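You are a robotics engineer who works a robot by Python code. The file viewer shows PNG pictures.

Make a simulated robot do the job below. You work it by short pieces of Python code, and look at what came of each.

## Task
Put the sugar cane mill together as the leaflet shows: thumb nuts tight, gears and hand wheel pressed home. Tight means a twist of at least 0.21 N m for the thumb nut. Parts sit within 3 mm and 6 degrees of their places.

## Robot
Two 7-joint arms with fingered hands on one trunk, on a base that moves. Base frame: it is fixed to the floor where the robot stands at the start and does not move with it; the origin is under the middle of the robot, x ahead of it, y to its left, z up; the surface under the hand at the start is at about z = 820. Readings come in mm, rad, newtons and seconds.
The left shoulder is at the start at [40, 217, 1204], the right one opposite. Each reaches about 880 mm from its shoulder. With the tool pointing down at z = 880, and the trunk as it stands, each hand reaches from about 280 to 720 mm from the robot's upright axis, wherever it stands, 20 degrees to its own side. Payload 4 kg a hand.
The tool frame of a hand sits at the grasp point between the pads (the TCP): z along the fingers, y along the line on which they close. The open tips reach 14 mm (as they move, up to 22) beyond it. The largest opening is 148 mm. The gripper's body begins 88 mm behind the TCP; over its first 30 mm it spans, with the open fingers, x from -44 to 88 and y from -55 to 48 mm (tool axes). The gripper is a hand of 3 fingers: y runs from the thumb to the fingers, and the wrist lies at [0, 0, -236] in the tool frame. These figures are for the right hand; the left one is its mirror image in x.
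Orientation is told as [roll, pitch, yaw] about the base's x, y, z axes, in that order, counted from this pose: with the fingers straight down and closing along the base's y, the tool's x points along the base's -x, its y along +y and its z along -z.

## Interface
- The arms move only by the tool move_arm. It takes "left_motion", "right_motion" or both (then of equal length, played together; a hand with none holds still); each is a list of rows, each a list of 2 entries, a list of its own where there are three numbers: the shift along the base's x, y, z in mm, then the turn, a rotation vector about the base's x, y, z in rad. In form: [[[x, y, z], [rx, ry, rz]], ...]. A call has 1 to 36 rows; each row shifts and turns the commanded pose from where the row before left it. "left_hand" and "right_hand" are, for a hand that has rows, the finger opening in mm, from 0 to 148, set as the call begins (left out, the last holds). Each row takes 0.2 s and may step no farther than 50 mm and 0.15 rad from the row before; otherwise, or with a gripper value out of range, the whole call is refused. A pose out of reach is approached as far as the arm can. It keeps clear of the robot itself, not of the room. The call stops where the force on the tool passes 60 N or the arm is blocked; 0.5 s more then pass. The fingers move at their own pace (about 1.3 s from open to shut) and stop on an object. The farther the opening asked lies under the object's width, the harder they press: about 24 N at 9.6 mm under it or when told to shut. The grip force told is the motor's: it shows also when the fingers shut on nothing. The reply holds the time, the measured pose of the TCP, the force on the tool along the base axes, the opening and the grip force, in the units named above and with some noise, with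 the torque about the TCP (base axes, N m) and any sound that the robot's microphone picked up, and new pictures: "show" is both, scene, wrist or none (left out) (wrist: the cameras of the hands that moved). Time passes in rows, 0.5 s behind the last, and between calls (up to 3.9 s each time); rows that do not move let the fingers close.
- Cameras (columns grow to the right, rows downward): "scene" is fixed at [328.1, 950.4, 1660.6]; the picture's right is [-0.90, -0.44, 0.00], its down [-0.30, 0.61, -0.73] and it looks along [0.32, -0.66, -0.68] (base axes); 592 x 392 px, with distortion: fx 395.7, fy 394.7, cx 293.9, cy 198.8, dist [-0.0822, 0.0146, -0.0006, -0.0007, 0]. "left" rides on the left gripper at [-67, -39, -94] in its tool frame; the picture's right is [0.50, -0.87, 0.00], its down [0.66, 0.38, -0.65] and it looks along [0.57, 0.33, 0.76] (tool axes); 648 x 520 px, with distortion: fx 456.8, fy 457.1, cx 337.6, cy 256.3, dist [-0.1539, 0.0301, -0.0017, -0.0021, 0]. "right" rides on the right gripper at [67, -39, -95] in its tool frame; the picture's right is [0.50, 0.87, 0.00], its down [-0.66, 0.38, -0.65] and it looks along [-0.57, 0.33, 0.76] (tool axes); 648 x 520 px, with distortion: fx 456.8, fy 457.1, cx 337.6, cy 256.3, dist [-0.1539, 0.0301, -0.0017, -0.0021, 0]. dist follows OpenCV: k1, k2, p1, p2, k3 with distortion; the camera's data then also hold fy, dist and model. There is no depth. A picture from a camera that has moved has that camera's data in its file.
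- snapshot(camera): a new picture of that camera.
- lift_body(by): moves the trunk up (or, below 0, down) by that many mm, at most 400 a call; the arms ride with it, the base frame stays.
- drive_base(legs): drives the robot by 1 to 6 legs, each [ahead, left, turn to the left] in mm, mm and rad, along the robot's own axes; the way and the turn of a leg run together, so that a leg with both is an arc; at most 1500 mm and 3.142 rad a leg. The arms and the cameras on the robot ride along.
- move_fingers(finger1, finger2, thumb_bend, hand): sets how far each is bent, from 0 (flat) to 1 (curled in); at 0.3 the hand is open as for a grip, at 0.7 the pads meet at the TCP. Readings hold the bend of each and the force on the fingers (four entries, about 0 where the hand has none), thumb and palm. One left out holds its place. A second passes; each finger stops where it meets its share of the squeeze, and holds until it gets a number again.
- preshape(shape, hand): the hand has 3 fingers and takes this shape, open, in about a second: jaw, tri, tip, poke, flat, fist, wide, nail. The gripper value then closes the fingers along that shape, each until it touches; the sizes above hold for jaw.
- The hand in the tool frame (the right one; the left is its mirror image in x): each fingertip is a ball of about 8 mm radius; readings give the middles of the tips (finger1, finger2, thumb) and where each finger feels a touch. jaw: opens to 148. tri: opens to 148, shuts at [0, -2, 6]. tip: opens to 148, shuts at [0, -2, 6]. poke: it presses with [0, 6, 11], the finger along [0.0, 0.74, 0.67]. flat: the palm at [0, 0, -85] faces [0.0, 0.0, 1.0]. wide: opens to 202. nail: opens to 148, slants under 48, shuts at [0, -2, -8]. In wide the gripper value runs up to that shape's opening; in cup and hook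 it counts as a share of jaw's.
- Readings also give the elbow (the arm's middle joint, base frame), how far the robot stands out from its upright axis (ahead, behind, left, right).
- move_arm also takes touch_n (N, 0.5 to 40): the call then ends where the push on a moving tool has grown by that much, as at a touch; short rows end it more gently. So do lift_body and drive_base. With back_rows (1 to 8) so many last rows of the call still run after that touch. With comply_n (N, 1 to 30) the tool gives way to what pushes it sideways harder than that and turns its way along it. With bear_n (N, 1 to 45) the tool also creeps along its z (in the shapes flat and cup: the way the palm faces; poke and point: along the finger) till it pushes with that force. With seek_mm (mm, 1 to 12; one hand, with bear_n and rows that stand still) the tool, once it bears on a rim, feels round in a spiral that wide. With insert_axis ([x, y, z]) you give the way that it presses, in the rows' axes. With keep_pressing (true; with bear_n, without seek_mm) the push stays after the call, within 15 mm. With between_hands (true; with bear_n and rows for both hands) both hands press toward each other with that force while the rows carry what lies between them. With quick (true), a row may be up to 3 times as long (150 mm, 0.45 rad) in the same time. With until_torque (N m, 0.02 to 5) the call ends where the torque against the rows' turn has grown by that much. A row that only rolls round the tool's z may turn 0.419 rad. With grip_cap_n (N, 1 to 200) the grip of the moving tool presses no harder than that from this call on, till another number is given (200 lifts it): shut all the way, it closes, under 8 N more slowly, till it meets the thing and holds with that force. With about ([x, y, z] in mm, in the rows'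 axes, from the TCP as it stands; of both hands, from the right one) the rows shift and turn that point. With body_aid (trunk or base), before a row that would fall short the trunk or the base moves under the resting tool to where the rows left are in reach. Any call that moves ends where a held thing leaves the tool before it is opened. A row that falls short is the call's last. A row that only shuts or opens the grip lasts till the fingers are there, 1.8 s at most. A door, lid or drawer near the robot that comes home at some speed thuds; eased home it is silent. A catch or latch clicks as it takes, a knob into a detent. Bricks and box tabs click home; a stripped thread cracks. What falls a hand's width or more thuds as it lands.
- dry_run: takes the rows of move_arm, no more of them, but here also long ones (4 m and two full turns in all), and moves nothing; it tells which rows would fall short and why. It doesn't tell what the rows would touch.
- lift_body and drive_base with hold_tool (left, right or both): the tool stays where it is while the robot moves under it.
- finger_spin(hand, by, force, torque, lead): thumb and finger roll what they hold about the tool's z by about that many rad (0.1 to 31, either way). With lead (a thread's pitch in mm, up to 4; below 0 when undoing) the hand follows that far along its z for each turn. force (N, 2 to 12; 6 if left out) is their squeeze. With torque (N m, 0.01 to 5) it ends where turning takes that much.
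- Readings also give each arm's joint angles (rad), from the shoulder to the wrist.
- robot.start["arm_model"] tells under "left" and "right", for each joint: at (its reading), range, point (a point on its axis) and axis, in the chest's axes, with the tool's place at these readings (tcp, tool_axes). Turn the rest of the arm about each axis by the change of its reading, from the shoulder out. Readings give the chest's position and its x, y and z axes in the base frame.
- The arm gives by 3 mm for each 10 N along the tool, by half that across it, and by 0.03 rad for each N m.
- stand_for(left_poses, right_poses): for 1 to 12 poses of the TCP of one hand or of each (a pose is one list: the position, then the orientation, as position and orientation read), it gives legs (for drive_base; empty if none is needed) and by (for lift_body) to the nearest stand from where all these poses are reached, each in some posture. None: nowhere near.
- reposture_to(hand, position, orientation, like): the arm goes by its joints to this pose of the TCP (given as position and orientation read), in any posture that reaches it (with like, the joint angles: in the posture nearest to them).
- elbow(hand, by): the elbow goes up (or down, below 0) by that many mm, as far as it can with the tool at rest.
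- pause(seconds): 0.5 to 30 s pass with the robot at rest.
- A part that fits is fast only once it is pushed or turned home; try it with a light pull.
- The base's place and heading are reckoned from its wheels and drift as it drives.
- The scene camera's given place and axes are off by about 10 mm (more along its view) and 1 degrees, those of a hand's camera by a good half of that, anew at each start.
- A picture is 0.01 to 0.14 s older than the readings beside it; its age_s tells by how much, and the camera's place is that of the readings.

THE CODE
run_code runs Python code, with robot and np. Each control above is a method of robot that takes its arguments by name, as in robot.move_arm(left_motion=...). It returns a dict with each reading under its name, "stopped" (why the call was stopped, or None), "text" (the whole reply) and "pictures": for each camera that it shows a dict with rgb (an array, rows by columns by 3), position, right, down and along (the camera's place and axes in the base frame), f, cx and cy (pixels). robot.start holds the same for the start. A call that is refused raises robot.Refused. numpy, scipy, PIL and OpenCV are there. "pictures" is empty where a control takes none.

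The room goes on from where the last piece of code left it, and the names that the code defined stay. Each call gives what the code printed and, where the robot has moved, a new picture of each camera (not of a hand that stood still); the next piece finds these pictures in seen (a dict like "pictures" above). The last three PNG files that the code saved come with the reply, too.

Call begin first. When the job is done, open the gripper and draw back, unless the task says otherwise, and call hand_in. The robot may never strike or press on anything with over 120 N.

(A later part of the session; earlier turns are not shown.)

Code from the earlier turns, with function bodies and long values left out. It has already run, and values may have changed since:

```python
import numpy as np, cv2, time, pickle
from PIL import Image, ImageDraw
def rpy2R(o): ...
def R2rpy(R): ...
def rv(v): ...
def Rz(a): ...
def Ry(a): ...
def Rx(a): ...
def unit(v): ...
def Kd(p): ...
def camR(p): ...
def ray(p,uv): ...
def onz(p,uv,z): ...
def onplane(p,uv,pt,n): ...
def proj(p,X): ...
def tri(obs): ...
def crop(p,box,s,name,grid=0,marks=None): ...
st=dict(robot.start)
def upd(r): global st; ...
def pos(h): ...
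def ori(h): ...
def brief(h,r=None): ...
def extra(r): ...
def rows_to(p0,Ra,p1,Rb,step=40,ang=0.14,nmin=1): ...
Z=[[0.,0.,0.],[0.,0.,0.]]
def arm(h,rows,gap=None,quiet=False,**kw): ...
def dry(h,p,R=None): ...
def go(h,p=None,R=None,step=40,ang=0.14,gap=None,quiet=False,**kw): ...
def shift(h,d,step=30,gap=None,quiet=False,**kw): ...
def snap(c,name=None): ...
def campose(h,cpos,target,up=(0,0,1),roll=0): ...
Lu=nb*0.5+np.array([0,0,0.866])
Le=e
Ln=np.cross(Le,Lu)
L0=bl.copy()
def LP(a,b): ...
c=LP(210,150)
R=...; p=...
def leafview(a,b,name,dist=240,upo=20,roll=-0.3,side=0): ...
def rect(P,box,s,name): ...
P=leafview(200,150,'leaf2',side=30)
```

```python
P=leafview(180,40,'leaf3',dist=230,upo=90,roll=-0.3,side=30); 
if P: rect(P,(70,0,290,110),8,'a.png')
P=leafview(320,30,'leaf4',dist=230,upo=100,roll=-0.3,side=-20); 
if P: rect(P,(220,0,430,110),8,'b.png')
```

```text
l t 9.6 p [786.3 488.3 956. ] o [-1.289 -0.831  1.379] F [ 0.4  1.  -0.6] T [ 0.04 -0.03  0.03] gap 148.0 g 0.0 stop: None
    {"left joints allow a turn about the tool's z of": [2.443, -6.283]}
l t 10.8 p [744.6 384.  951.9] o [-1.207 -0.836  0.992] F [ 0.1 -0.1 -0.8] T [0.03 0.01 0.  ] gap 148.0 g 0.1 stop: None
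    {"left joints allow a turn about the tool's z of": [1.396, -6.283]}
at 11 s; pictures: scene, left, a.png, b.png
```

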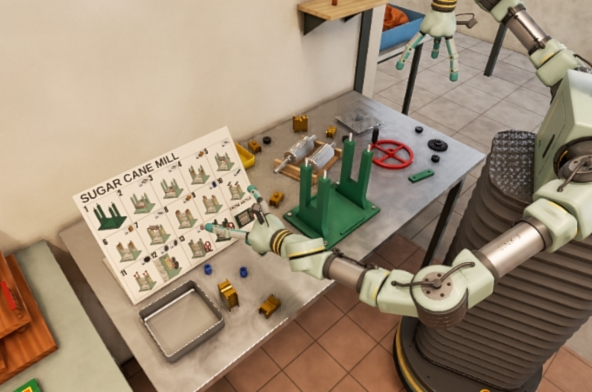

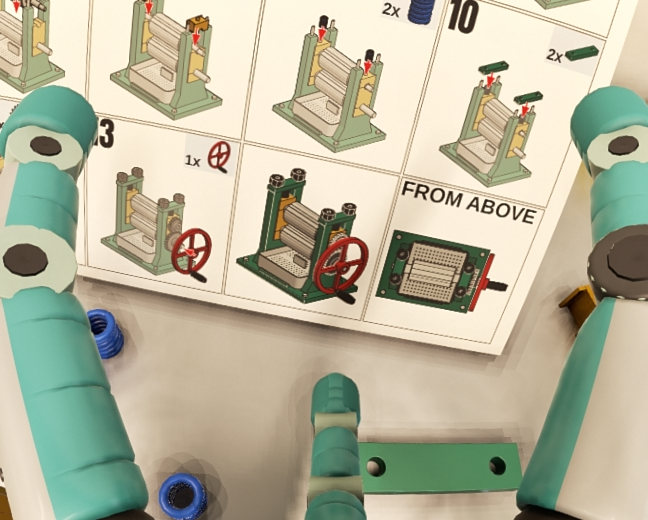

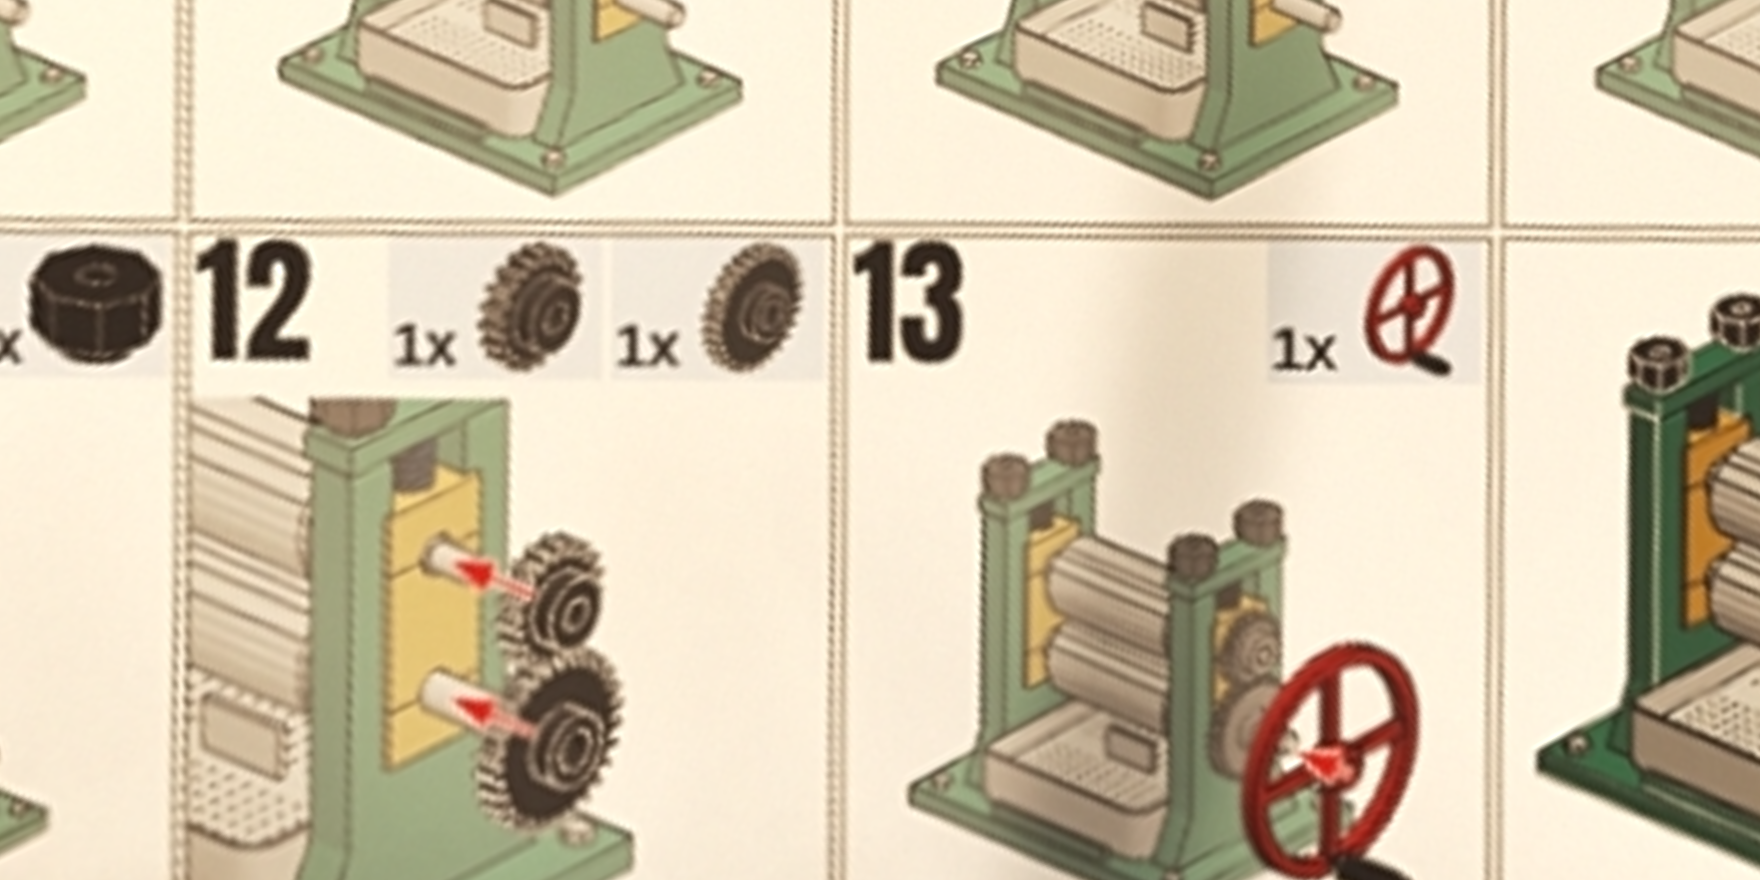

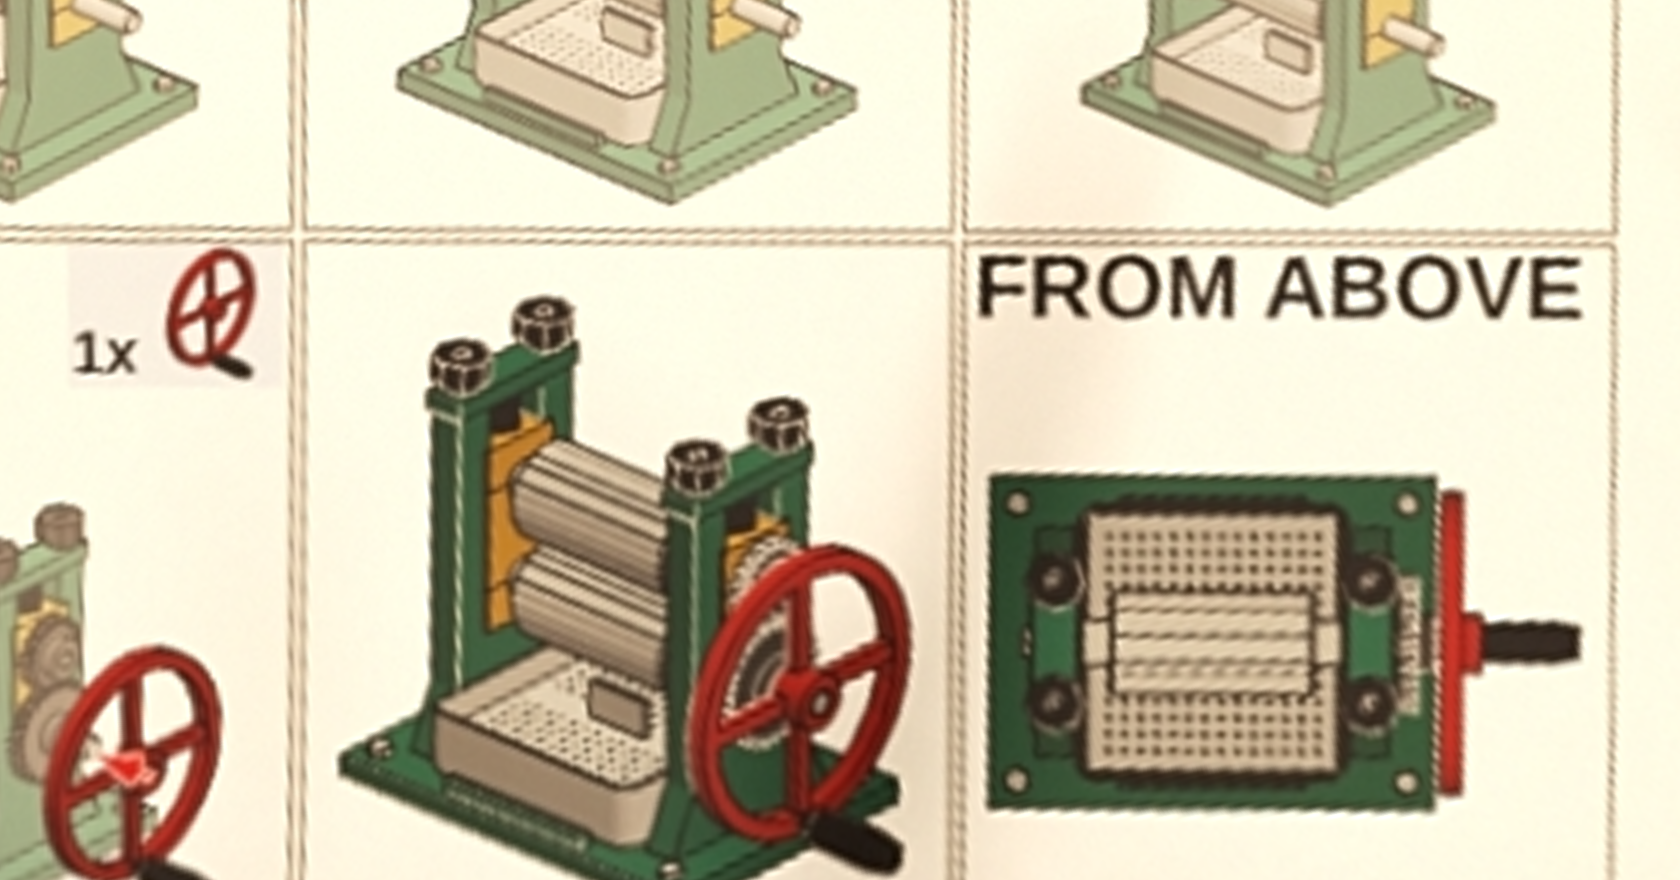

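```python
go('left',pos('left')+[-50,40,200])
for sh in ['jaw','tri','tip','nail']:
    r=upd(robot.preshape(shape=sh,hand='right'))
    for g in [100,60,40,24,12,0]:
        r=arm('right',[Z],gap=g,quiet=True)
        print(sh,g,r['right_finger_gap'],r['right_bend'],r['right_fingertips'],r['right_grip_force'])
print(r['text'])
```

```text
l t 12.6 p [ 692.2  424.8 1151.9] o [-1.207 -0.833  0.989] F [-0.6 -0.1 -0.8] T [0.01 0.   0.04] gap 148.0 g 0.1 stop: None
    {"left joints allow a turn about the tool's z of": [2.094, -6.283]}
jaw 100 99.9 [0.43, 0.43, 0.44] [[50.3, 29.2, 5.9], [-50.3, 28.9, 6.3], [0.2, -58.8, 6.1]] 0.0
jaw 60 59.8 [0.54, 0.54, 0.54] [[32.1, 19.3, 5.7], [-32.6, 19.0, 5.8], [-0.8, -38.5, 6.4]] 0.1
jaw 40 38.1 [0.59, 0.59, 0.59] [[23.6, 14.1, 5.9], [-24.5, 14.3, 6.0], [-0.1, -28.0, 6.6]] 0.0
jaw 24 24.5 [0.64, 0.64, 0.63] [[15.6, 9.9, 6.1], [-15.6, 10.2, 6.0], [-0.8, -20.6, 5.8]] 0.2
jaw 12 12.2 [0.71, 0.71, 0.67] [[8.0, 4.3, 2.7], [-7.4, 4.1, 3.6], [0.1, -9.4, 4.2]] 0.1
jaw 0 0.0 [0.71, 0.71, 0.7] [[5.1, 4.3, 5.6], [-4.8, 4.1, 6.9], [-0.5, -5.1, 6.0]] 23.9
tri 100 98.8 [0.43, 0.43, 0.44] [[49.9, 29.1, 6.4], [-50.2, 29.3, 6.2], [-0.7, -57.8, 7.0]] 0.1
tri 60 60.0 [0.55, 0.55, 0.54] [[31.8, 18.0, 5.2], [-31.3, 19.3, 4.4], [-0.6, -37.6, 5.2]] 0.0
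tri 40 38.9 [0.6, 0.6, 0.6] [[23.2, 14.1, 6.0], [-22.7, 14.7, 6.1], [0.3, -27.9, 6.0]] 0.0
tri 24 21.6 [0.65, 0.65, 0.64] [[14.8, 9.1, 6.1], [-15.1, 8.3, 5.4], [-0.1, -18.7, 6.1]] 0.1
tri 12 11.9 [0.7, 0.7, 0.67] [[7.9, 5.2, 3.0], [-8.5, 4.3, 4.3], [0.6, -10.4, 5.3]] 0.0
tri 0 0.0 [0.71, 0.71, 0.7] [[4.8, 3.7, 5.0], [-4.9, 3.7, 5.5], [0.1, -5.2, 6.9]] 24.2
tip 100 98.2 [0.43, 0.43, 0.44] [[49.7, 28.6, 6.2], [-49.5, 29.3, 5.9], [-0.7, -57.8, 5.6]] 0.3
tip 60 58.8 [0.54, 0.54, 0.54] [[32.2, 18.6, 5.7], [-31.9, 18.9, 6.6], [-0.5, -38.0, 6.0]] 0.0
tip 40 39.6 [0.62, 0.62, 0.59] [[20.9, 12.0, 4.1], [-21.0, 12.3, 3.8], [-0.3, -26.2, 5.1]] 0.1
tip 24 23.5 [0.66, 0.66, 0.64] [[13.8, 8.1, 5.2], [-14.5, 7.9, 5.2], [-0.3, -18.1, 4.2]] 0.0
tip 12 11.1 [0.68, 0.68, 0.67] [[11.1, 5.5, 4.2], [-10.7, 5.8, 5.7], [-0.1, -13.5, 6.1]] 0.0
tip 0 0.1 [0.71, 0.71, 0.7] [[5.5, 4.3, 5.6], [-4.9, 4.2, 6.3], [0.2, -5.0, 5.7]] 24.0
nail 100 100.5 [0.43, 0.43, 0.43] [[49.6, 28.9, 5.6], [-50.3, 29.9, 5.3], [0.1, -58.3, 5.3]] 0.1
nail 60 59.1 [0.56, 0.56, 0.46] [[30.9, 18.4, -0.9], [-31.6, 19.0, -1.2], [0.5, -38.3, -0.8]] 0.0
nail 40 38.2 [0.66, 0.66, 0.53] [[22.1, 13.1, -8.8], [-22.6, 12.9, -9.3], [-0.5, -27.5, -7.7]] 0.1
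nail 24 23.1 [0.7, 0.7, 0.57] [[15.6, 9.2, -9.2], [-15.3, 8.8, -8.8], [0.1, -19.8, -7.5]] 0.0
nail 12 11.0 [0.74, 0.74, 0.61] [[10.4, 5.9, -9.9], [-9.7, 5.0, -9.9], [0.8, -11.4, -8.3]] 0.0
nail 0 0.1 [0.75, 0.75, 0.83] [[5.6, 4.2, -8.8], [-4.7, 4.3, -8.1], [0.5, -5.3, -9.4]] 24.5
t: 48.7
left_position: [692.2, 424.5, 1152.3]
left_orientation: [-1.209, -0.833, 0.989]
left_force: [-0.8, 0.3, -0.1]
left_mean force: [0.21, 0.06, -0.09]
left_torque: [-0.01, 0.0, -0.04]
left_finger_gap: 148.0
left_grip_force: 0.0
left_shape: jaw
left_bend: [0.3, 0.3, 0.3]
left_finger forces: [0.1, 0.0, 0.1, 0.0, 0.0, 0.0]
left_fingertips: [[-70.3, 40.3, 6.3], [70.9, 40.3, 5.4], [-0.7, -81.8, 6.3]]
left_joint angles: [2.053, 1.152, -2.244, 1.525, -0.63, 0.033, -1.628]
left_elbow: [200.6, 539.3, 1266.7]
right_position: [429.5, -141.4, 1215.9]
right_orientation: [-0.001, 0.003, 0.001]
right_force: [0.2, 0.2, 0.1]
right_mean force: [-0.06, -0.14, -0.07]
right_torque: [0.0, 0.02, 0.05]
right_finger_gap: 0.1
right_grip_force: 24.5
right_shape: nail
right_bend: [0.75, 0.75, 0.83]
right_finger forces: [0.0, 0.0, 0.0, 0.0, 0.0, 0.1]
right_fingertips: [[5.6, 4.2, -8.8], [-4.7, 4.3, -8.1], [0.5, -5.3, -9.4]]
right_joint angles: [2.091, 0.567, -1.485, 1.749, -1.916, 2.32, 1.986]
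right_elbow: [318.1, -382.9, 1367.6]
right joints allow a turn about the tool's z of: [1.222, -4.887]
trunk travel left (down, up): [-375.0, 131.0]
robot x, y, heading: [2.0, 0.2, -0.001]
stands out: [738.0, 276.0, 612.0, 452.0]
chest position: [4.6, 2.2, 1203.4]
chest axes: [[1.0, 0.0, -0.0042], [0.0, 1.0, -0.0012], [0.0042, 0.0012, 1.0]]
at 49 s; pictures: scene, right, left
```

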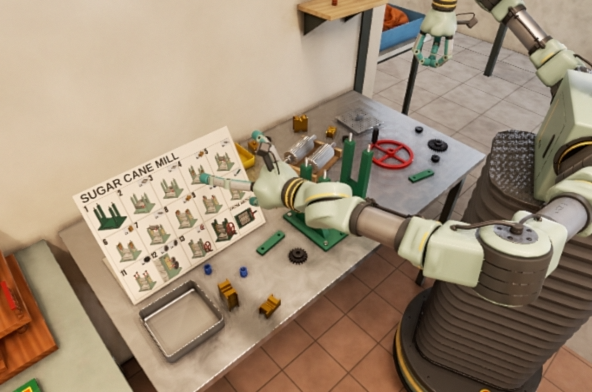

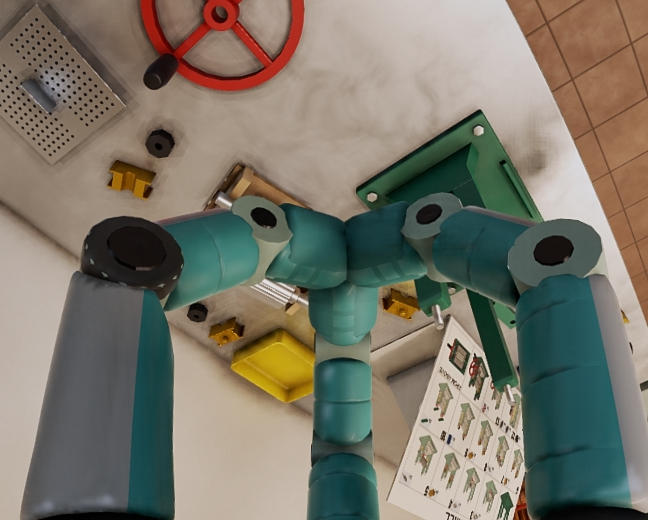

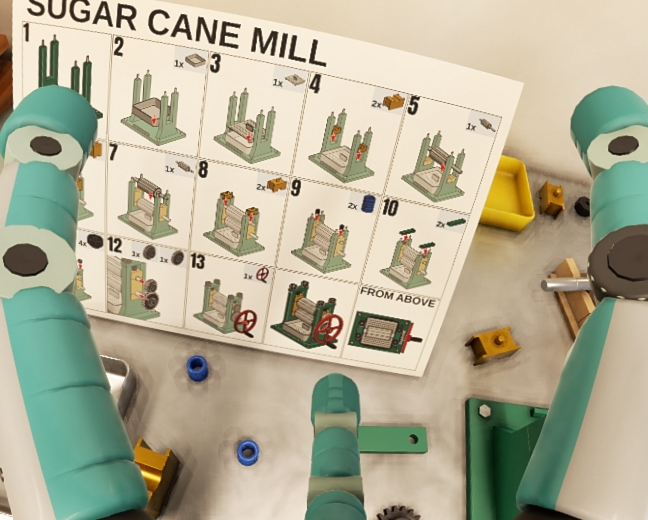

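```python
upd(robot.preshape(shape='jaw',hand='right'))
go('left',[560,380,1220],None)
print(dry('left',[400,200,1220],rpy2R([0,0,0.]))['text'][:300])
go('left',[400,200,1220],rpy2R([0,0,0.]))
print(st['left_joint angles'],st['left_elbow'])
for roll in np.radians([0,45,90,135,180,-135,-90,-45]):
    p,R=campose('right',np.array([400,-130,1290.]),[400,200,1280],roll=roll)
    print(round(np.degrees(roll)),p,'z',R[:,2],'rpy',R2rpy(R),'wrist',p-236*R[:,2])
    print('   ',dry('right',p,R)['text'][:150])
```

```text
l t 53.6 p [ 561.5  378.7 1218.7] o [-1.207 -0.833  0.99 ] F [ 0.8 -0.2  0.3] T [-0.01 -0.02  0.01] gap 148.0 g 0.1 stop: None
    {"left joints allow a turn about the tool's z of": [2.443, -4.538]}
every row is in reach
left fingertips at the last pose, as now bent (base frame): [[471.0, 241.0, 1215.0], [329.0, 241.0, 1215.0], [399.0, 118.0, 1215.0]]
l t 57.0 p [ 401.3  199.8 1220.1] o [-0.002 -0.002 -0.001] F [-0.6 -0.6  0.2] T [0.   0.04 0.02] gap 148.0 g 0.0 stop: None
    {"left joints allow a turn about the tool's z of": [1.745, -4.538]}
[2.091, 0.723, -1.414, 1.857, -1.986, 2.463, -1.267] [290.5, 435.7, 1349.3]
0 [ 400.269   -7.383 1289.746] z [-0.     0.776  0.631] rpy [-2.59   0.737  2.312] wrist [ 400.276 -190.538 1140.916]
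    every row is in reach
right fingertips at the last pose, as now bent (base frame): [[473.0, -28.0, 1325.0], [402.0, 49.0, 1230.0], [331.0, -29.0, 1325
45 [ 402.637   -7.42  1288.543] z [0.462 0.77  0.439] rpy [-2.03   0.127  2.538] wrist [ 293.528 -189.206 1184.883]
    right hand would fall short: row 7, 8, 9, 10, 11, 12, 13, 14, 15 (row 7: joint 4 at its end (1 is at the shoulder); short by 5.0 mm and 0.105 rad; the
90 [ 403.46    -7.496 1286.019] z [ 0.654  0.756 -0.023] rpy [-1.545 -0.504  2.416] wrist [ 249.151 -185.977 1291.42 ]
    right hand would fall short: row 8, 9, 10, 11, 12 (row 8: joint 4 at its end (1 is at the shoulder); short by 6.0 mm and 0.105 rad; the last pose is i
135 [ 402.256   -7.568 1283.652] z [ 0.462  0.742 -0.485] rpy [-0.631 -0.926  1.754] wrist [ 293.138 -182.744 1398.119]
    every row is in reach
right fingertips at the last pose, as now bent (base frame): [[378.0, -31.0, 1209.0], [362.0, 52.0, 1323.0], [478.0, -28.0, 1309
180 [ 399.731   -7.593 1282.829] z [ 0.     0.736 -0.676] rpy [ 0.499 -0.692  0.864] wrist [ 399.724 -181.4   1442.476]
    every row is in reach
right fingertips at the last pose, as now bent (base frame): [[330.0, -30.0, 1248.0], [401.0, 52.0, 1339.0], [472.0, -31.0, 1248
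-135 [ 397.363   -7.556 1284.032] z [-0.462  0.742 -0.485] rpy [ 1.062 -0.093  0.609] wrist [ 506.472 -182.732 1398.509]
    every row is in reach
right fingertips at the last pose, as now bent (base frame): [[323.0, -29.0, 1310.0], [440.0, 52.0, 1323.0], [424.0, -32.0, 1209
-90 [ 396.54    -7.48  1286.556] z [-0.654  0.756 -0.023] rpy [1.544 0.543 0.699] wrist [ 550.849 -185.96  1291.972]
    every row is in reach
right fingertips at the last pose, as now bent (base frame): [[362.0, -26.0, 1358.0], [456.0, 51.0, 1284.0], [362.0, -31.0, 1216
-45 [ 397.744   -7.408 1288.923] z [-0.462  0.77   0.439] rpy [2.49  0.986 1.371] wrist [ 506.862 -189.194 1185.273]
    every row is in reach
right fingertips at the last pose, as now bent (base frame): [[424.0, -26.0, 1364.0], [440.0, 50.0, 1245.0], [324.0, -29.0, 1264
at 57 s; pictures: scene, right, left
```

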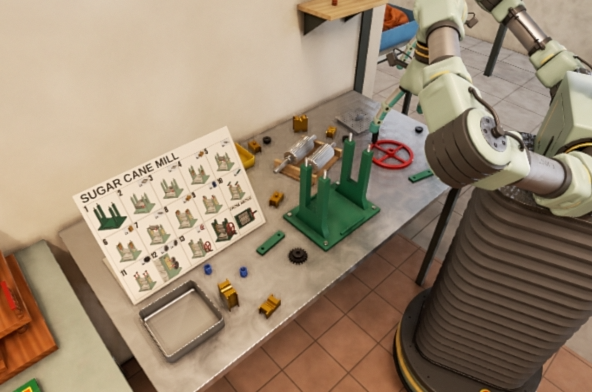

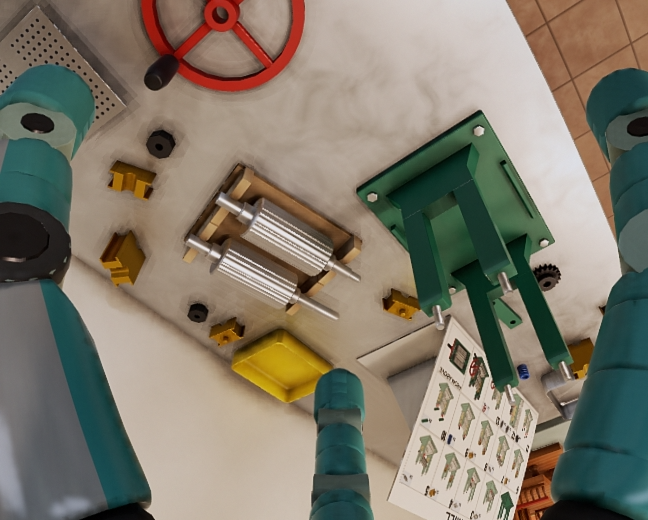

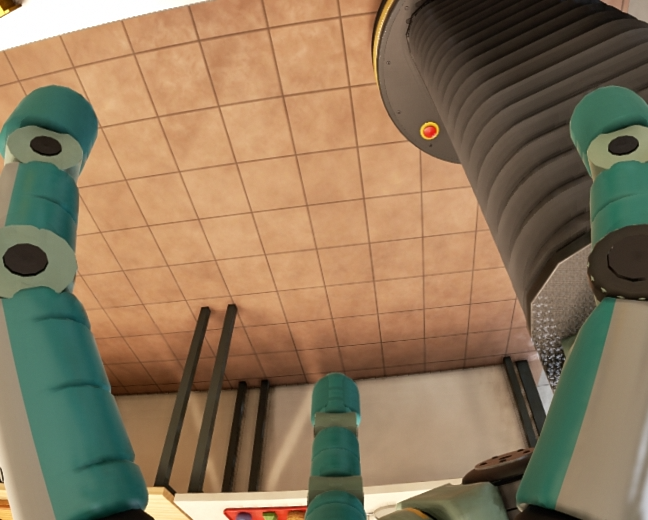

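```python
go('left',[400,200,1220],rpy2R([0,0,np.pi/2]))
p,R=campose('right',np.array([400,-130,1270.]),[400,200,1270],roll=np.pi)
go('right',p,R)
def ortho(P,org,ex,ey,box,s,grid=10,lab=20):
    a0,b0,a1,b1=box
    A,B=np.meshgrid(a0+(np.arange(int((a1-a0)*s))+.5)/s,b1-(np.arange(int((b1-b0)*s))+.5)/s)
    X=np.array(org)+A[...,None]*np.array(ex)+B[...,None]*np.array(ey)
    uv=proj(P,X.reshape(-1,3)).reshape(A.shape+(2,)).astype(np.float32)
    I=Image.fromarray(cv2.remap(P['rgb'],uv[...,0],uv[...,1],cv2.INTER_CUBIC))
    D=ImageDraw.Draw(I)
    if grid:
        for a in range(int(np.ceil(a0/grid))*grid,int(a1)+1,grid):
            for b in range(int(np.ceil(b0/grid))*grid,int(b1)+1,grid):
                x,y=(a-a0)*s-.5,(b1-b)*s-.5; D.ellipse([x-1,y-1,x+1,y+1],fill=(255,0,255))
            if a%lab==0: D.text(((a-a0)*s-6,2),str(a),fill=(0,0,255),stroke_width=1,stroke_fill=(255,255,255))
        for b in range(int(np.ceil(b0/grid))*grid,int(b1)+1,grid):
            if b%lab==0: D.text((2,(b1-b)*s-5),str(b),fill=(0,0,255),stroke_width=1,stroke_fill=(255,255,255))
    return I
def sheet(Is,name,cols=None):
    cols=cols or len(Is); w=max(i.width for i in Is); h=max(i.height for i in Is); rows=-(-len(Is)//cols)
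    O=Image.new('RGB',(w*cols,h*rows))
    for k,i in enumerate(Is): O.paste(i,((k%cols)*w,(k//cols)*h))
    O.save(name)
Is=[]
for sh,g in [('jaw',148),('jaw',80),('jaw',40),('jaw',20),('jaw',4),('nail',30)]:
    if sh!=st['left_shape']: upd(robot.preshape(shape=sh,hand='left'))
    arm('left',[Z],gap=g,quiet=True); P=snap('right','hand_%s%d'%(sh,g)); print(sh,g,st['left_fingertips'],st['left_bend'])
    Is.append(ortho(P,pos('left'),-ori('left')[:,1],-ori('left')[:,2],(-90,-30,110,200),3))
sheet(Is,'a.png',3)
upd(robot.preshape(shape='jaw',hand='left'));
```

```text
l t 60.0 p [ 400.1  199.1 1219.3] o [0.006 0.005 1.571] F [ 0.2  0.1 -1.3] T [-0.01 -0.02 -0.01] gap 148.0 g 0.0 stop: None
    {"left joints allow a turn about the tool's z of": [3.316, -2.967]}
r t 62.7 p [ 400.9   -7.7 1267.6] o [ 0.533 -0.715  0.841] F [ 0.8 -0.4 -0.2] T [-0.02 -0.05  0.  ] gap 147.1 g 0.1 stop: None
    {"right joints allow a turn about the tool's z of": [1.396, -4.538]}
jaw 148 [[-70.3, 40.3, 6.3], [70.9, 40.3, 5.4], [-0.7, -81.8, 6.3]] [0.3, 0.3, 0.3]
jaw 80 [[-39.9, 23.7, 6.0], [41.3, 24.2, 5.6], [-0.3, -48.4, 6.0]] [0.49, 0.49, 0.48]
jaw 40 [[-21.8, 13.2, 4.6], [23.2, 13.4, 5.1], [0.2, -26.4, 6.9]] [0.61, 0.61, 0.59]
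jaw 20 [[-14.3, 8.0, 6.3], [15.3, 9.3, 5.9], [0.5, -16.6, 6.3]] [0.65, 0.65, 0.65]
jaw 4 [[-7.8, 4.1, 5.0], [7.1, 4.0, 5.3], [0.6, -9.1, 5.6]] [0.7, 0.7, 0.69]
nail 30 [[-18.9, 10.6, -7.8], [18.0, 10.9, -7.4], [0.5, -22.7, -7.8]] [0.67, 0.68, 0.55]
at 75 s; pictures: scene, right, left, a.png
```

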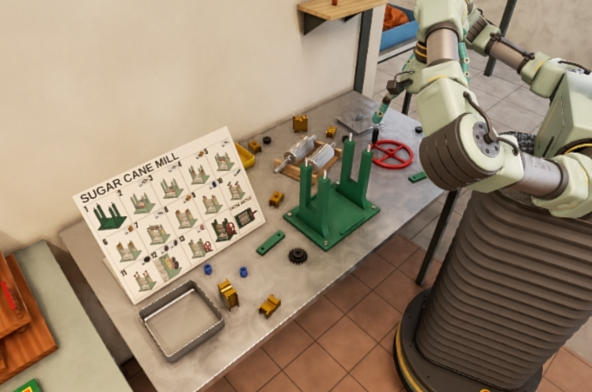

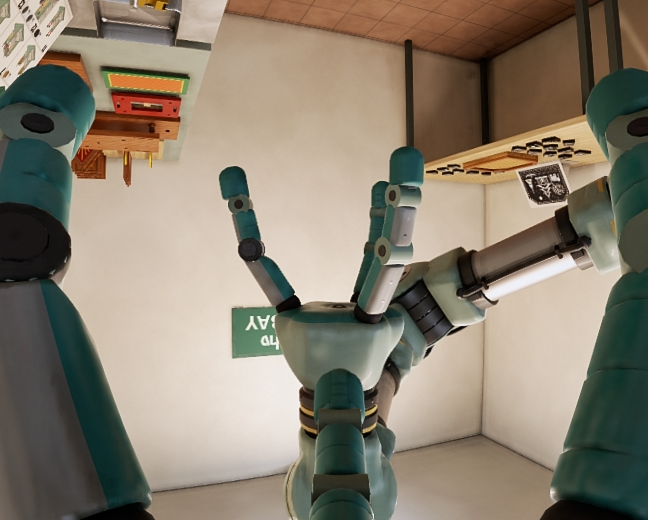

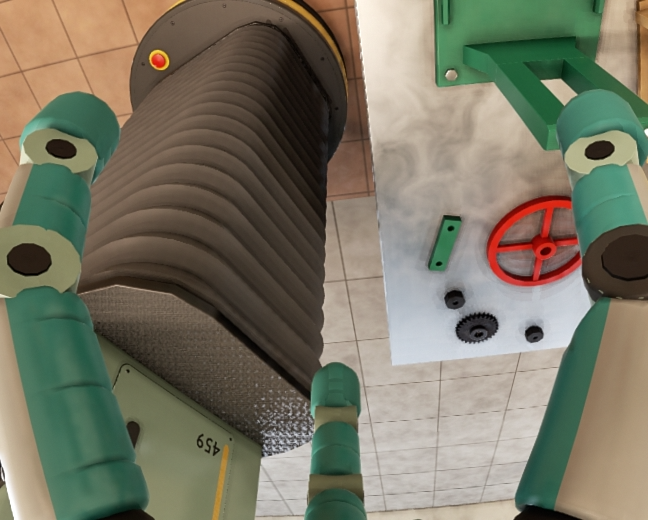

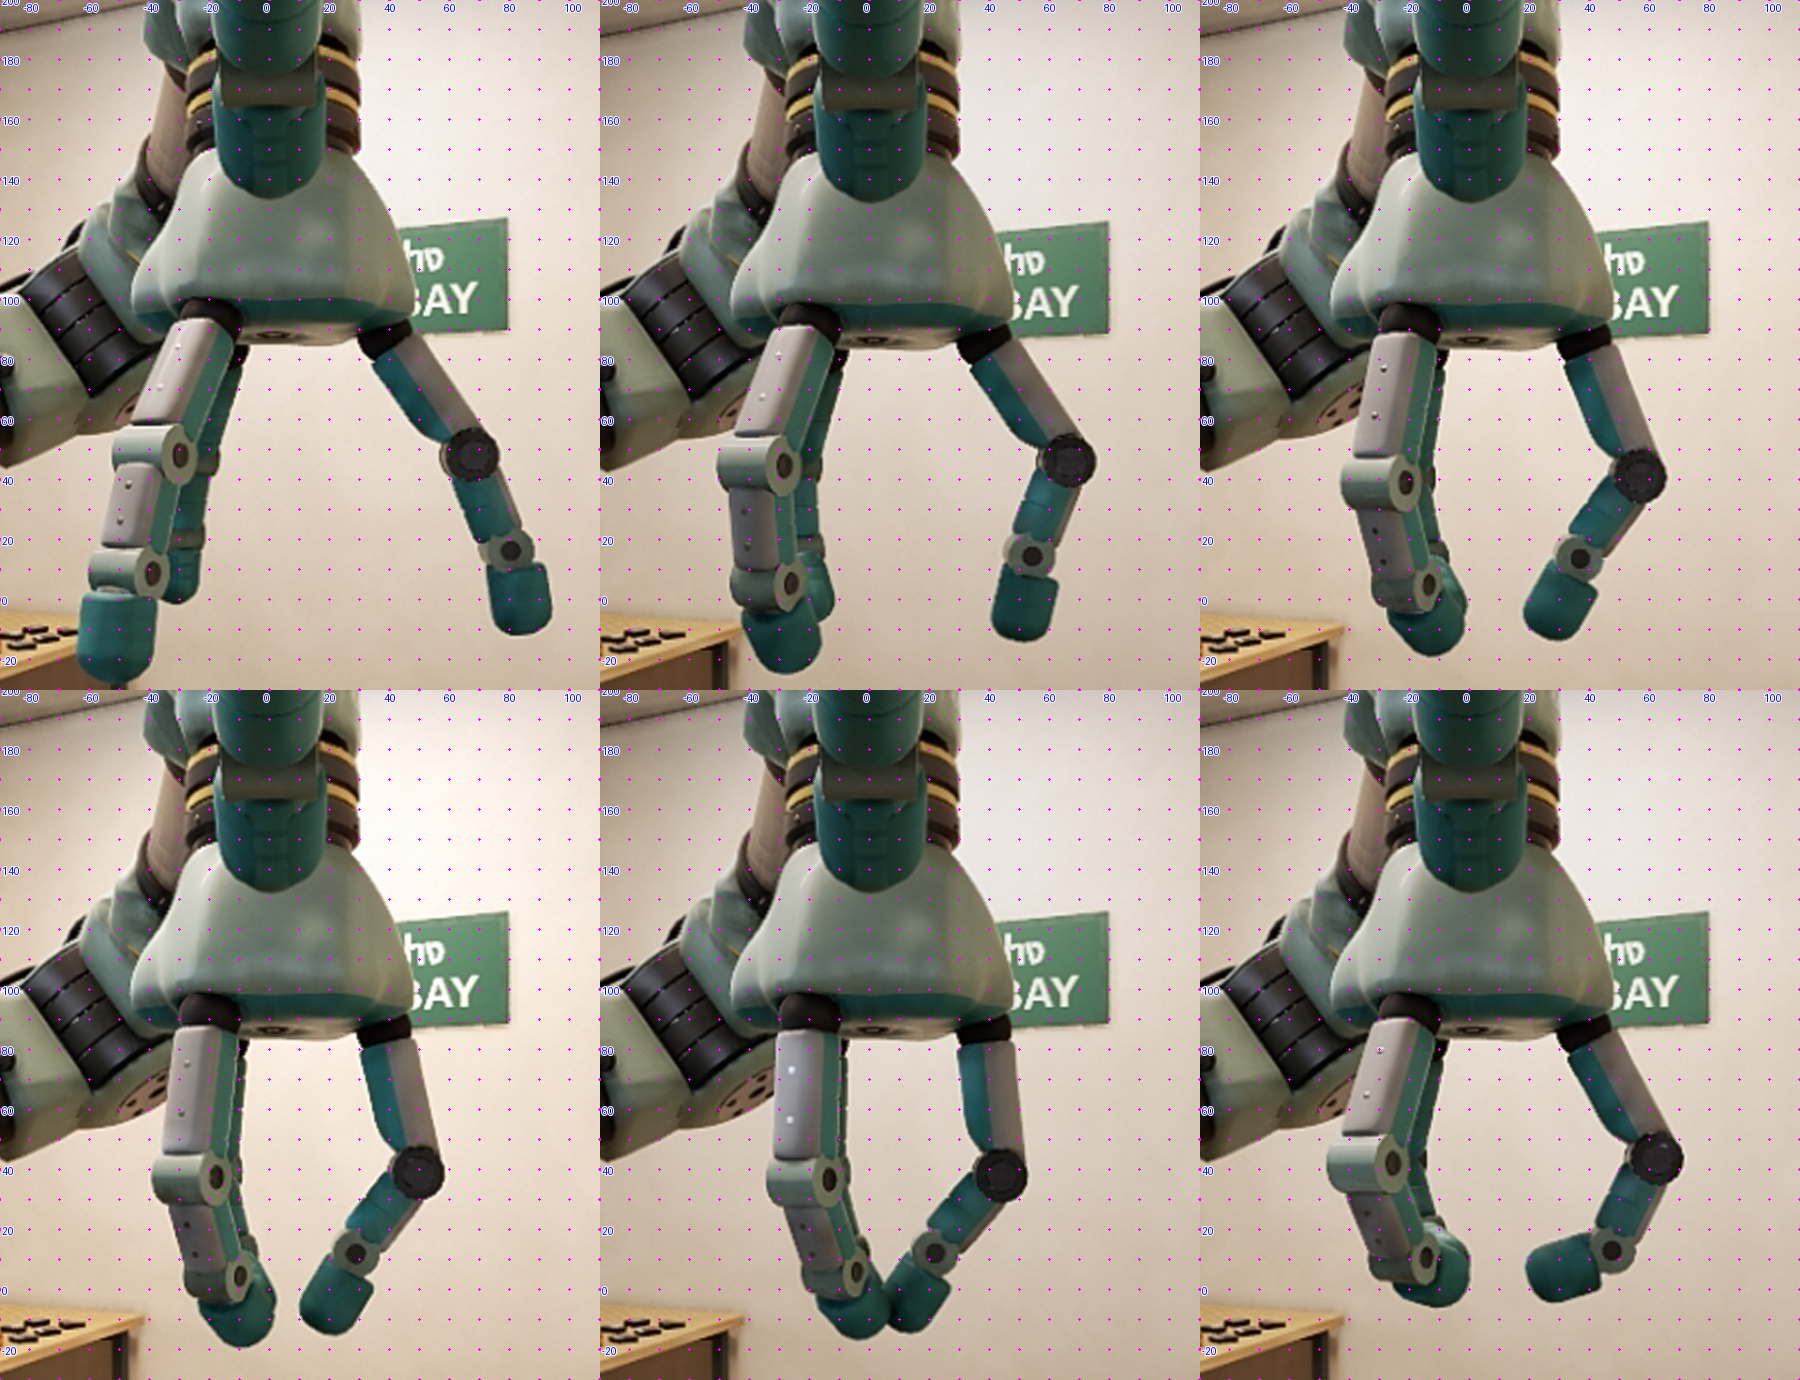

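```python
TH=np.radians(-22.0)
def b2t(p):
    return (np.array(p,float)-TO)@Rz(TH)
def t2b(p):
    return np.array(p,float)@Rz(TH).T+TO
TO=np.zeros(3)
P=seen['left']; crop(P,(0,0,648,520),2,'a.png',grid=50)
go('right',[430,-200,1230],rpy2R([0,0,0]))
def topview(P,box,s,z=820,grid=20,lab=40):
    # picture: up = table forward (u), right = -v ; labels: x axis = -v, y axis = u
    return ortho(P,t2b([0,0,z]),-Rz(TH)[:,1],Rz(TH)[:,0],box,s,grid,lab)
for yaw in [-0.9]:
    go('right',[400,-260,1180],rpy2R([0,0.2,yaw]))
    P=snap('right','sv0')
topview(P,(-400,280,400,1020),2).save('b.png')
```

```text
r t 77.7 p [ 428.5 -198.7 1229.3] o [ 0.001  0.009 -0.001] F [-0.2 -0.7 -0.2] T [ 0.   -0.04  0.  ] gap 147.1 g 0.0 stop: None
    {"right joints allow a turn about the tool's z of": [1.396, -4.887]}
r t 80.6 p [ 401.2 -261.7 1178.5] o [-0.002  0.195 -0.904] F [ 0.1  0.4 -0.1] T [ 0.   -0.03  0.  ] gap 147.1 g 0.1 stop: None
    {"right joints allow a turn about the tool's z of": [0.524, -5.585]}
at 81 s; pictures: scene, right, left, a.png, b.png
```

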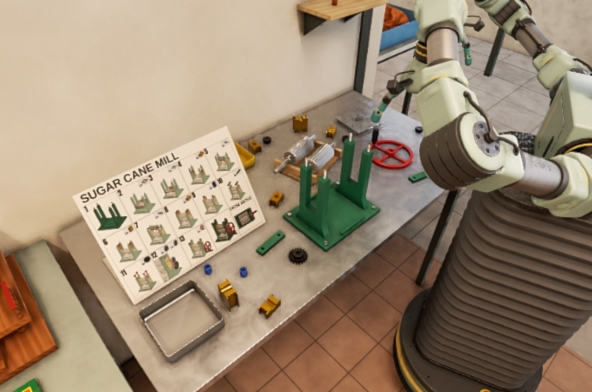

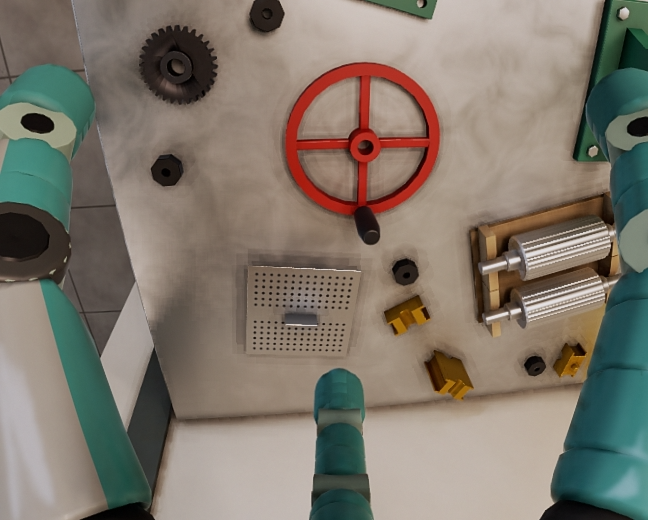

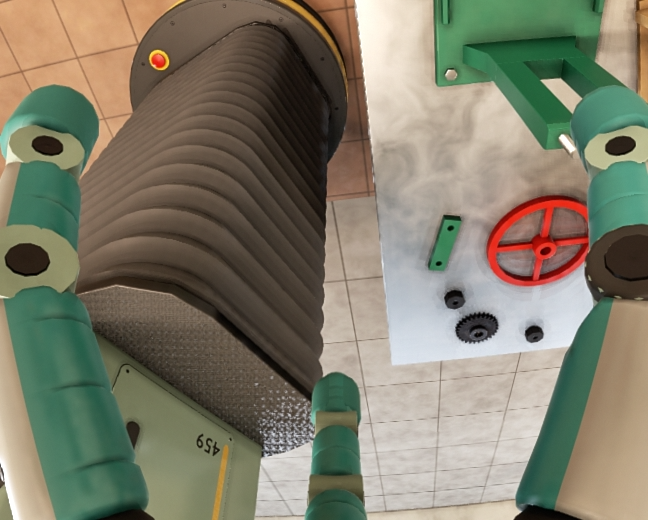

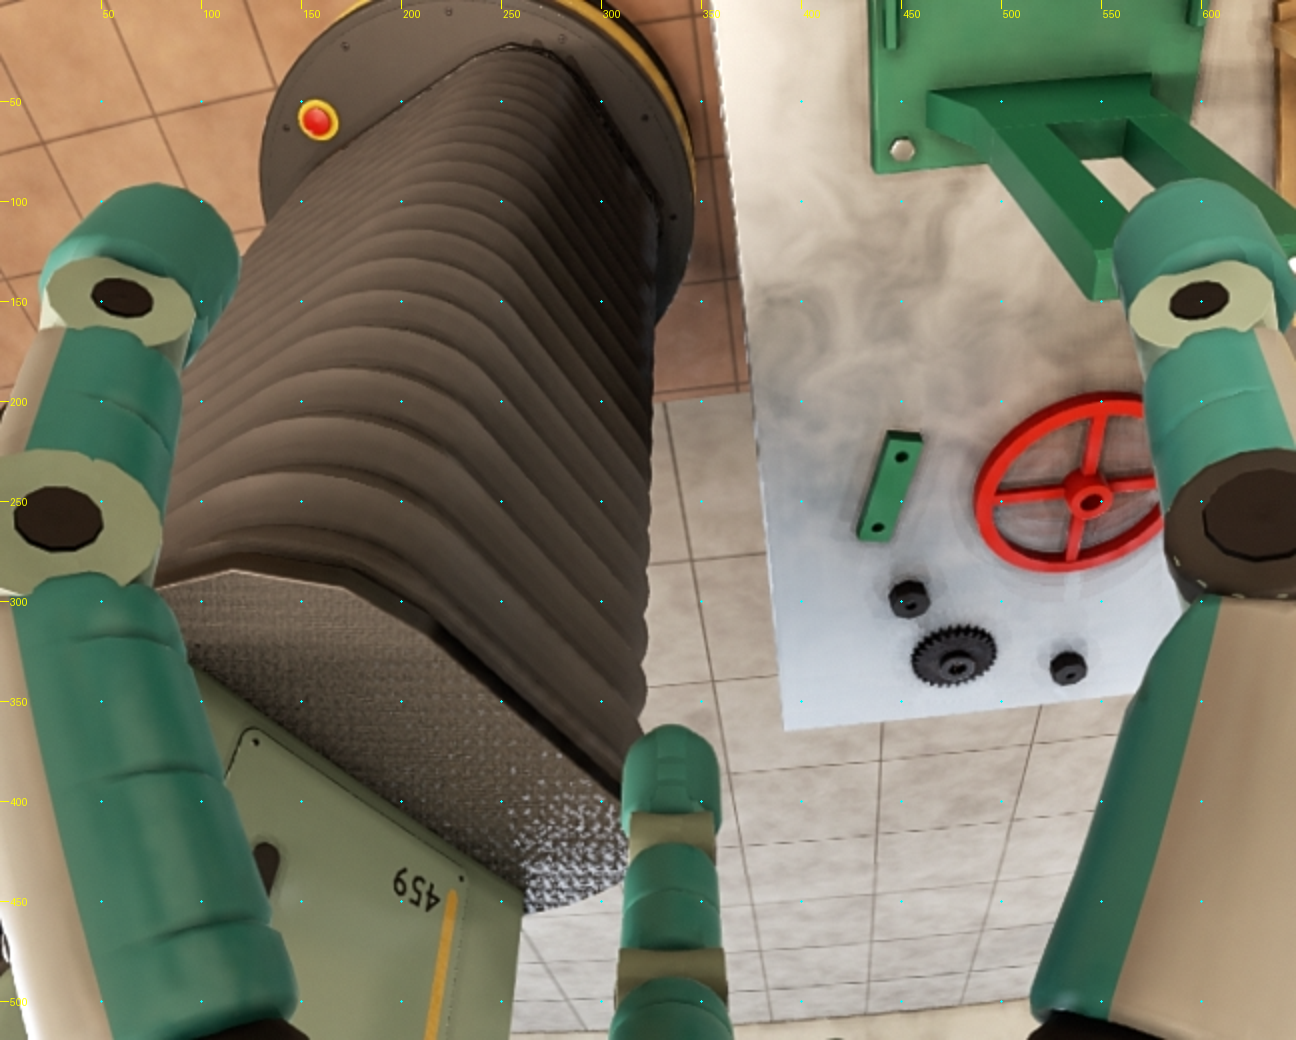

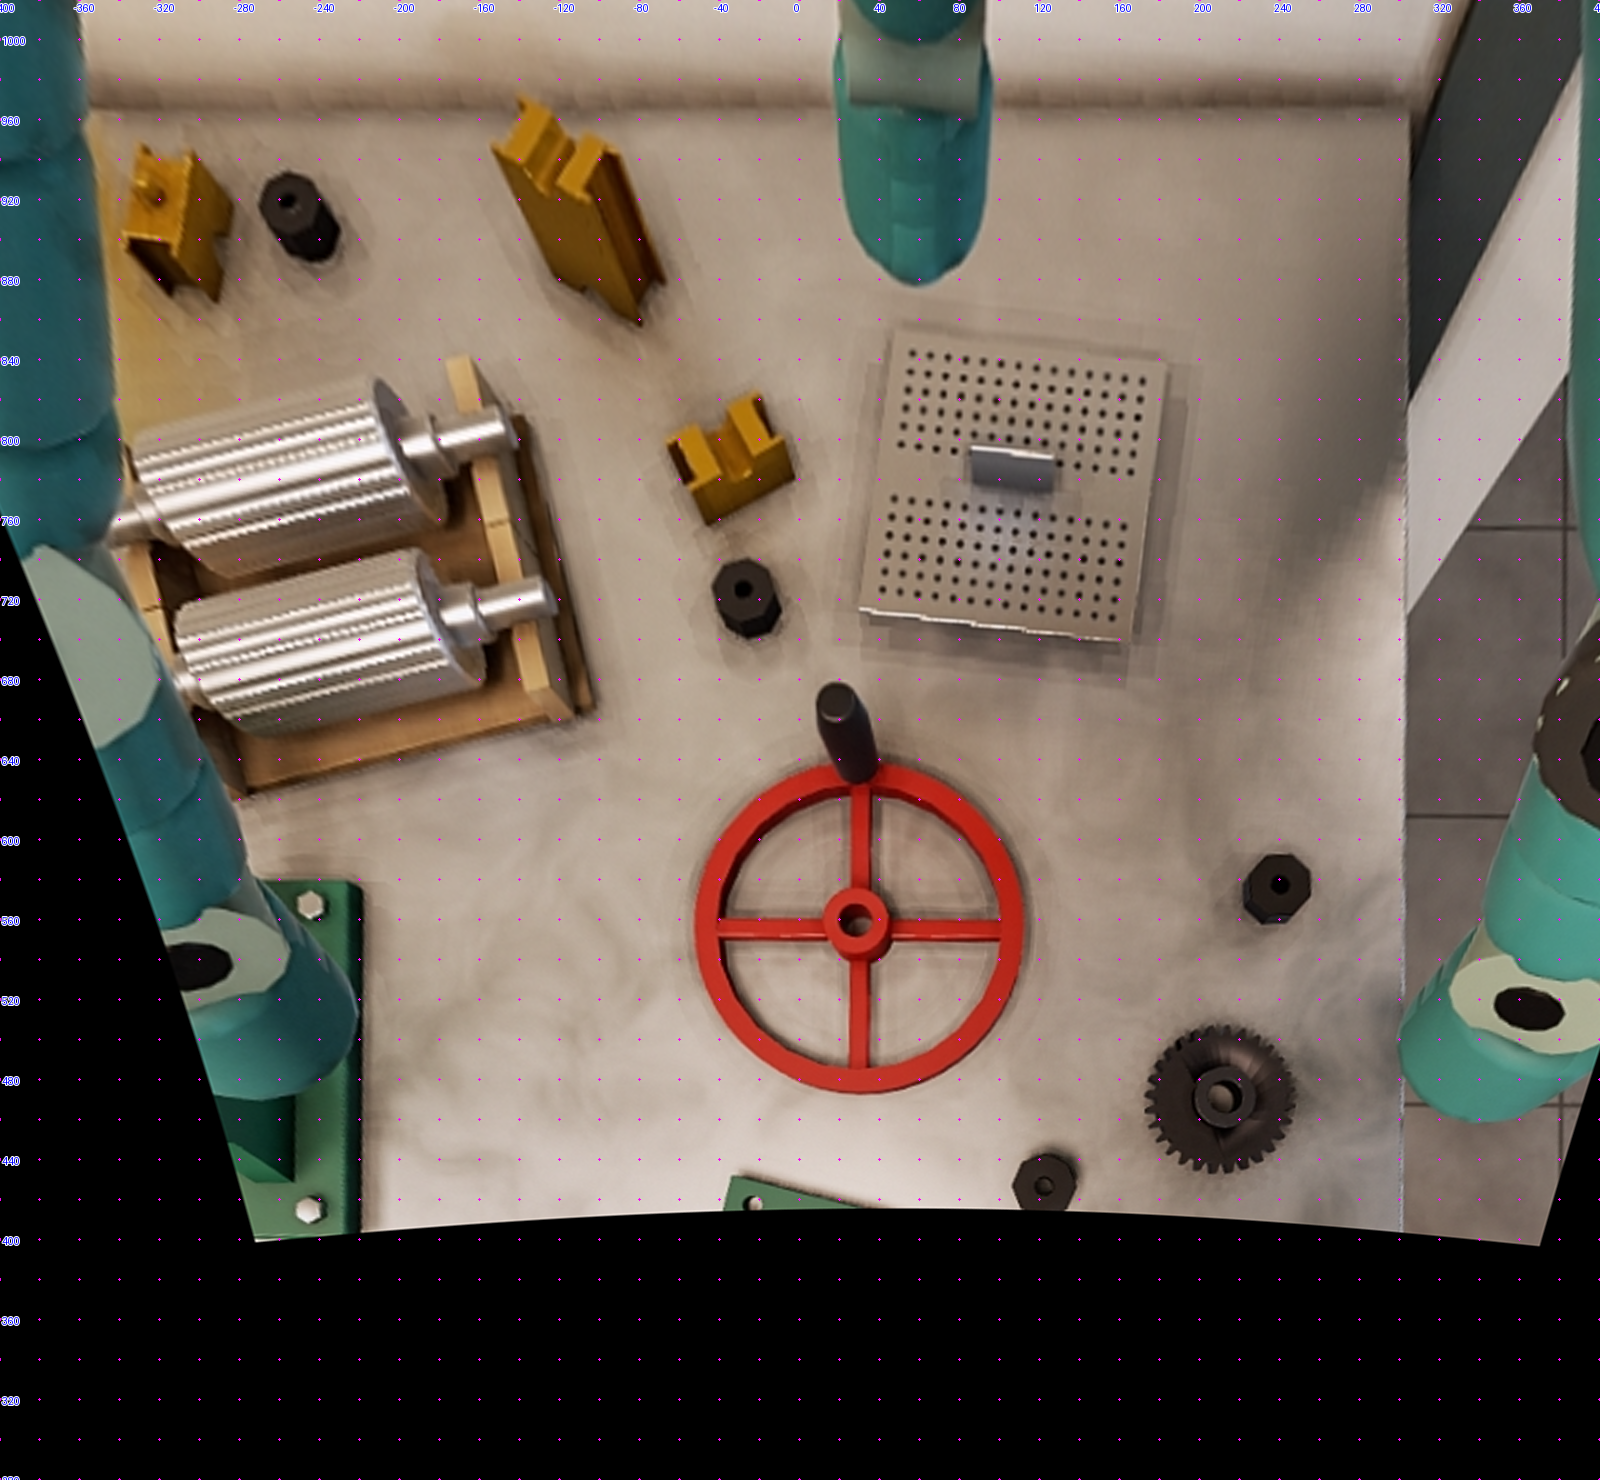

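```python
P=seen['left']
out=np.array([(160,588),(232,570),(340,587),(430,637),(620,800),(622,880),(580,903),(525,914)])/2
for z in [880,920,960,1000]:
    print(z,np.round(onz(P,out,z)[:,:2]).tolist())
bot=np.array([(280,210),(500,45),(560,60),(655,200)])/2
for z in [100,150,200]: print(z,np.round(onz(P,bot,z)[:,:2]).tolist())
print(onz(P,np.array([(655,330),(648,640),(653,450)])/2,850), P['position'])
# shelf in scene, on the wall plane u=985
S=robot.start['pictures']['scene']
U=Rz(TH)[:,0]
print(b2t(onplane(S,np.array([(893,18),(912,103)])/3,t2b([985,0,0]),U)))
z=onplane(S,np.array([893,18])/3,t2b([985,0,0]),U)[2]
print(b2t(onz(S,np.array([(993,52),(1160,3)])/3,z)))
```

```text
880 [[-113.0, 60.0], [-49.0, 46.0], [9.0, -5.0], [30.0, -77.0], [32.0, -332.0], [-50.0, -464.0], [-118.0, -489.0], [-188.0, -484.0]]
920 [[-62.0, 79.0], [-4.0, 66.0], [48.0, 20.0], [68.0, -45.0], [70.0, -277.0], [-5.0, -397.0], [-67.0, -419.0], [-130.0, -415.0]]
960 [[-11.0, 98.0], [41.0, 87.0], [88.0, 45.0], [105.0, -13.0], [107.0, -221.0], [40.0, -330.0], [-16.0, -349.0], [-72.0, -345.0]]
1000 [[40.0, 117.0], [86.0, 107.0], [127.0, 70.0], [143.0, 18.0], [145.0, -166.0], [85.0, -262.0], [36.0, -280.0], [-15.0, -276.0]]
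100 [[-300.0, 121.0], [101.0, 135.0], [156.0, 80.0], [163.0, -142.0]]
150 [[-270.0, 127.0], [115.0, 140.0], [167.0, 88.0], [174.0, -126.0]]
200 [[-240.0, 133.0], [129.0, 146.0], [179.0, 95.0], [185.0, -109.0]]
[[ 292.357   42.899  850.   ]
 [ 148.725 -186.547  850.   ]
 [ 246.614  -31.084  850.   ]] [ 437.6  266.4 1313.5]
[[ 985.      49.551 1248.77 ]
 [ 985.      17.945 1144.153]]
[[ 828.028   50.649 1248.77 ]
 [ 824.793 -230.873 1248.77 ]]
at 81 s; pictures: none, as the robot has not moved
```

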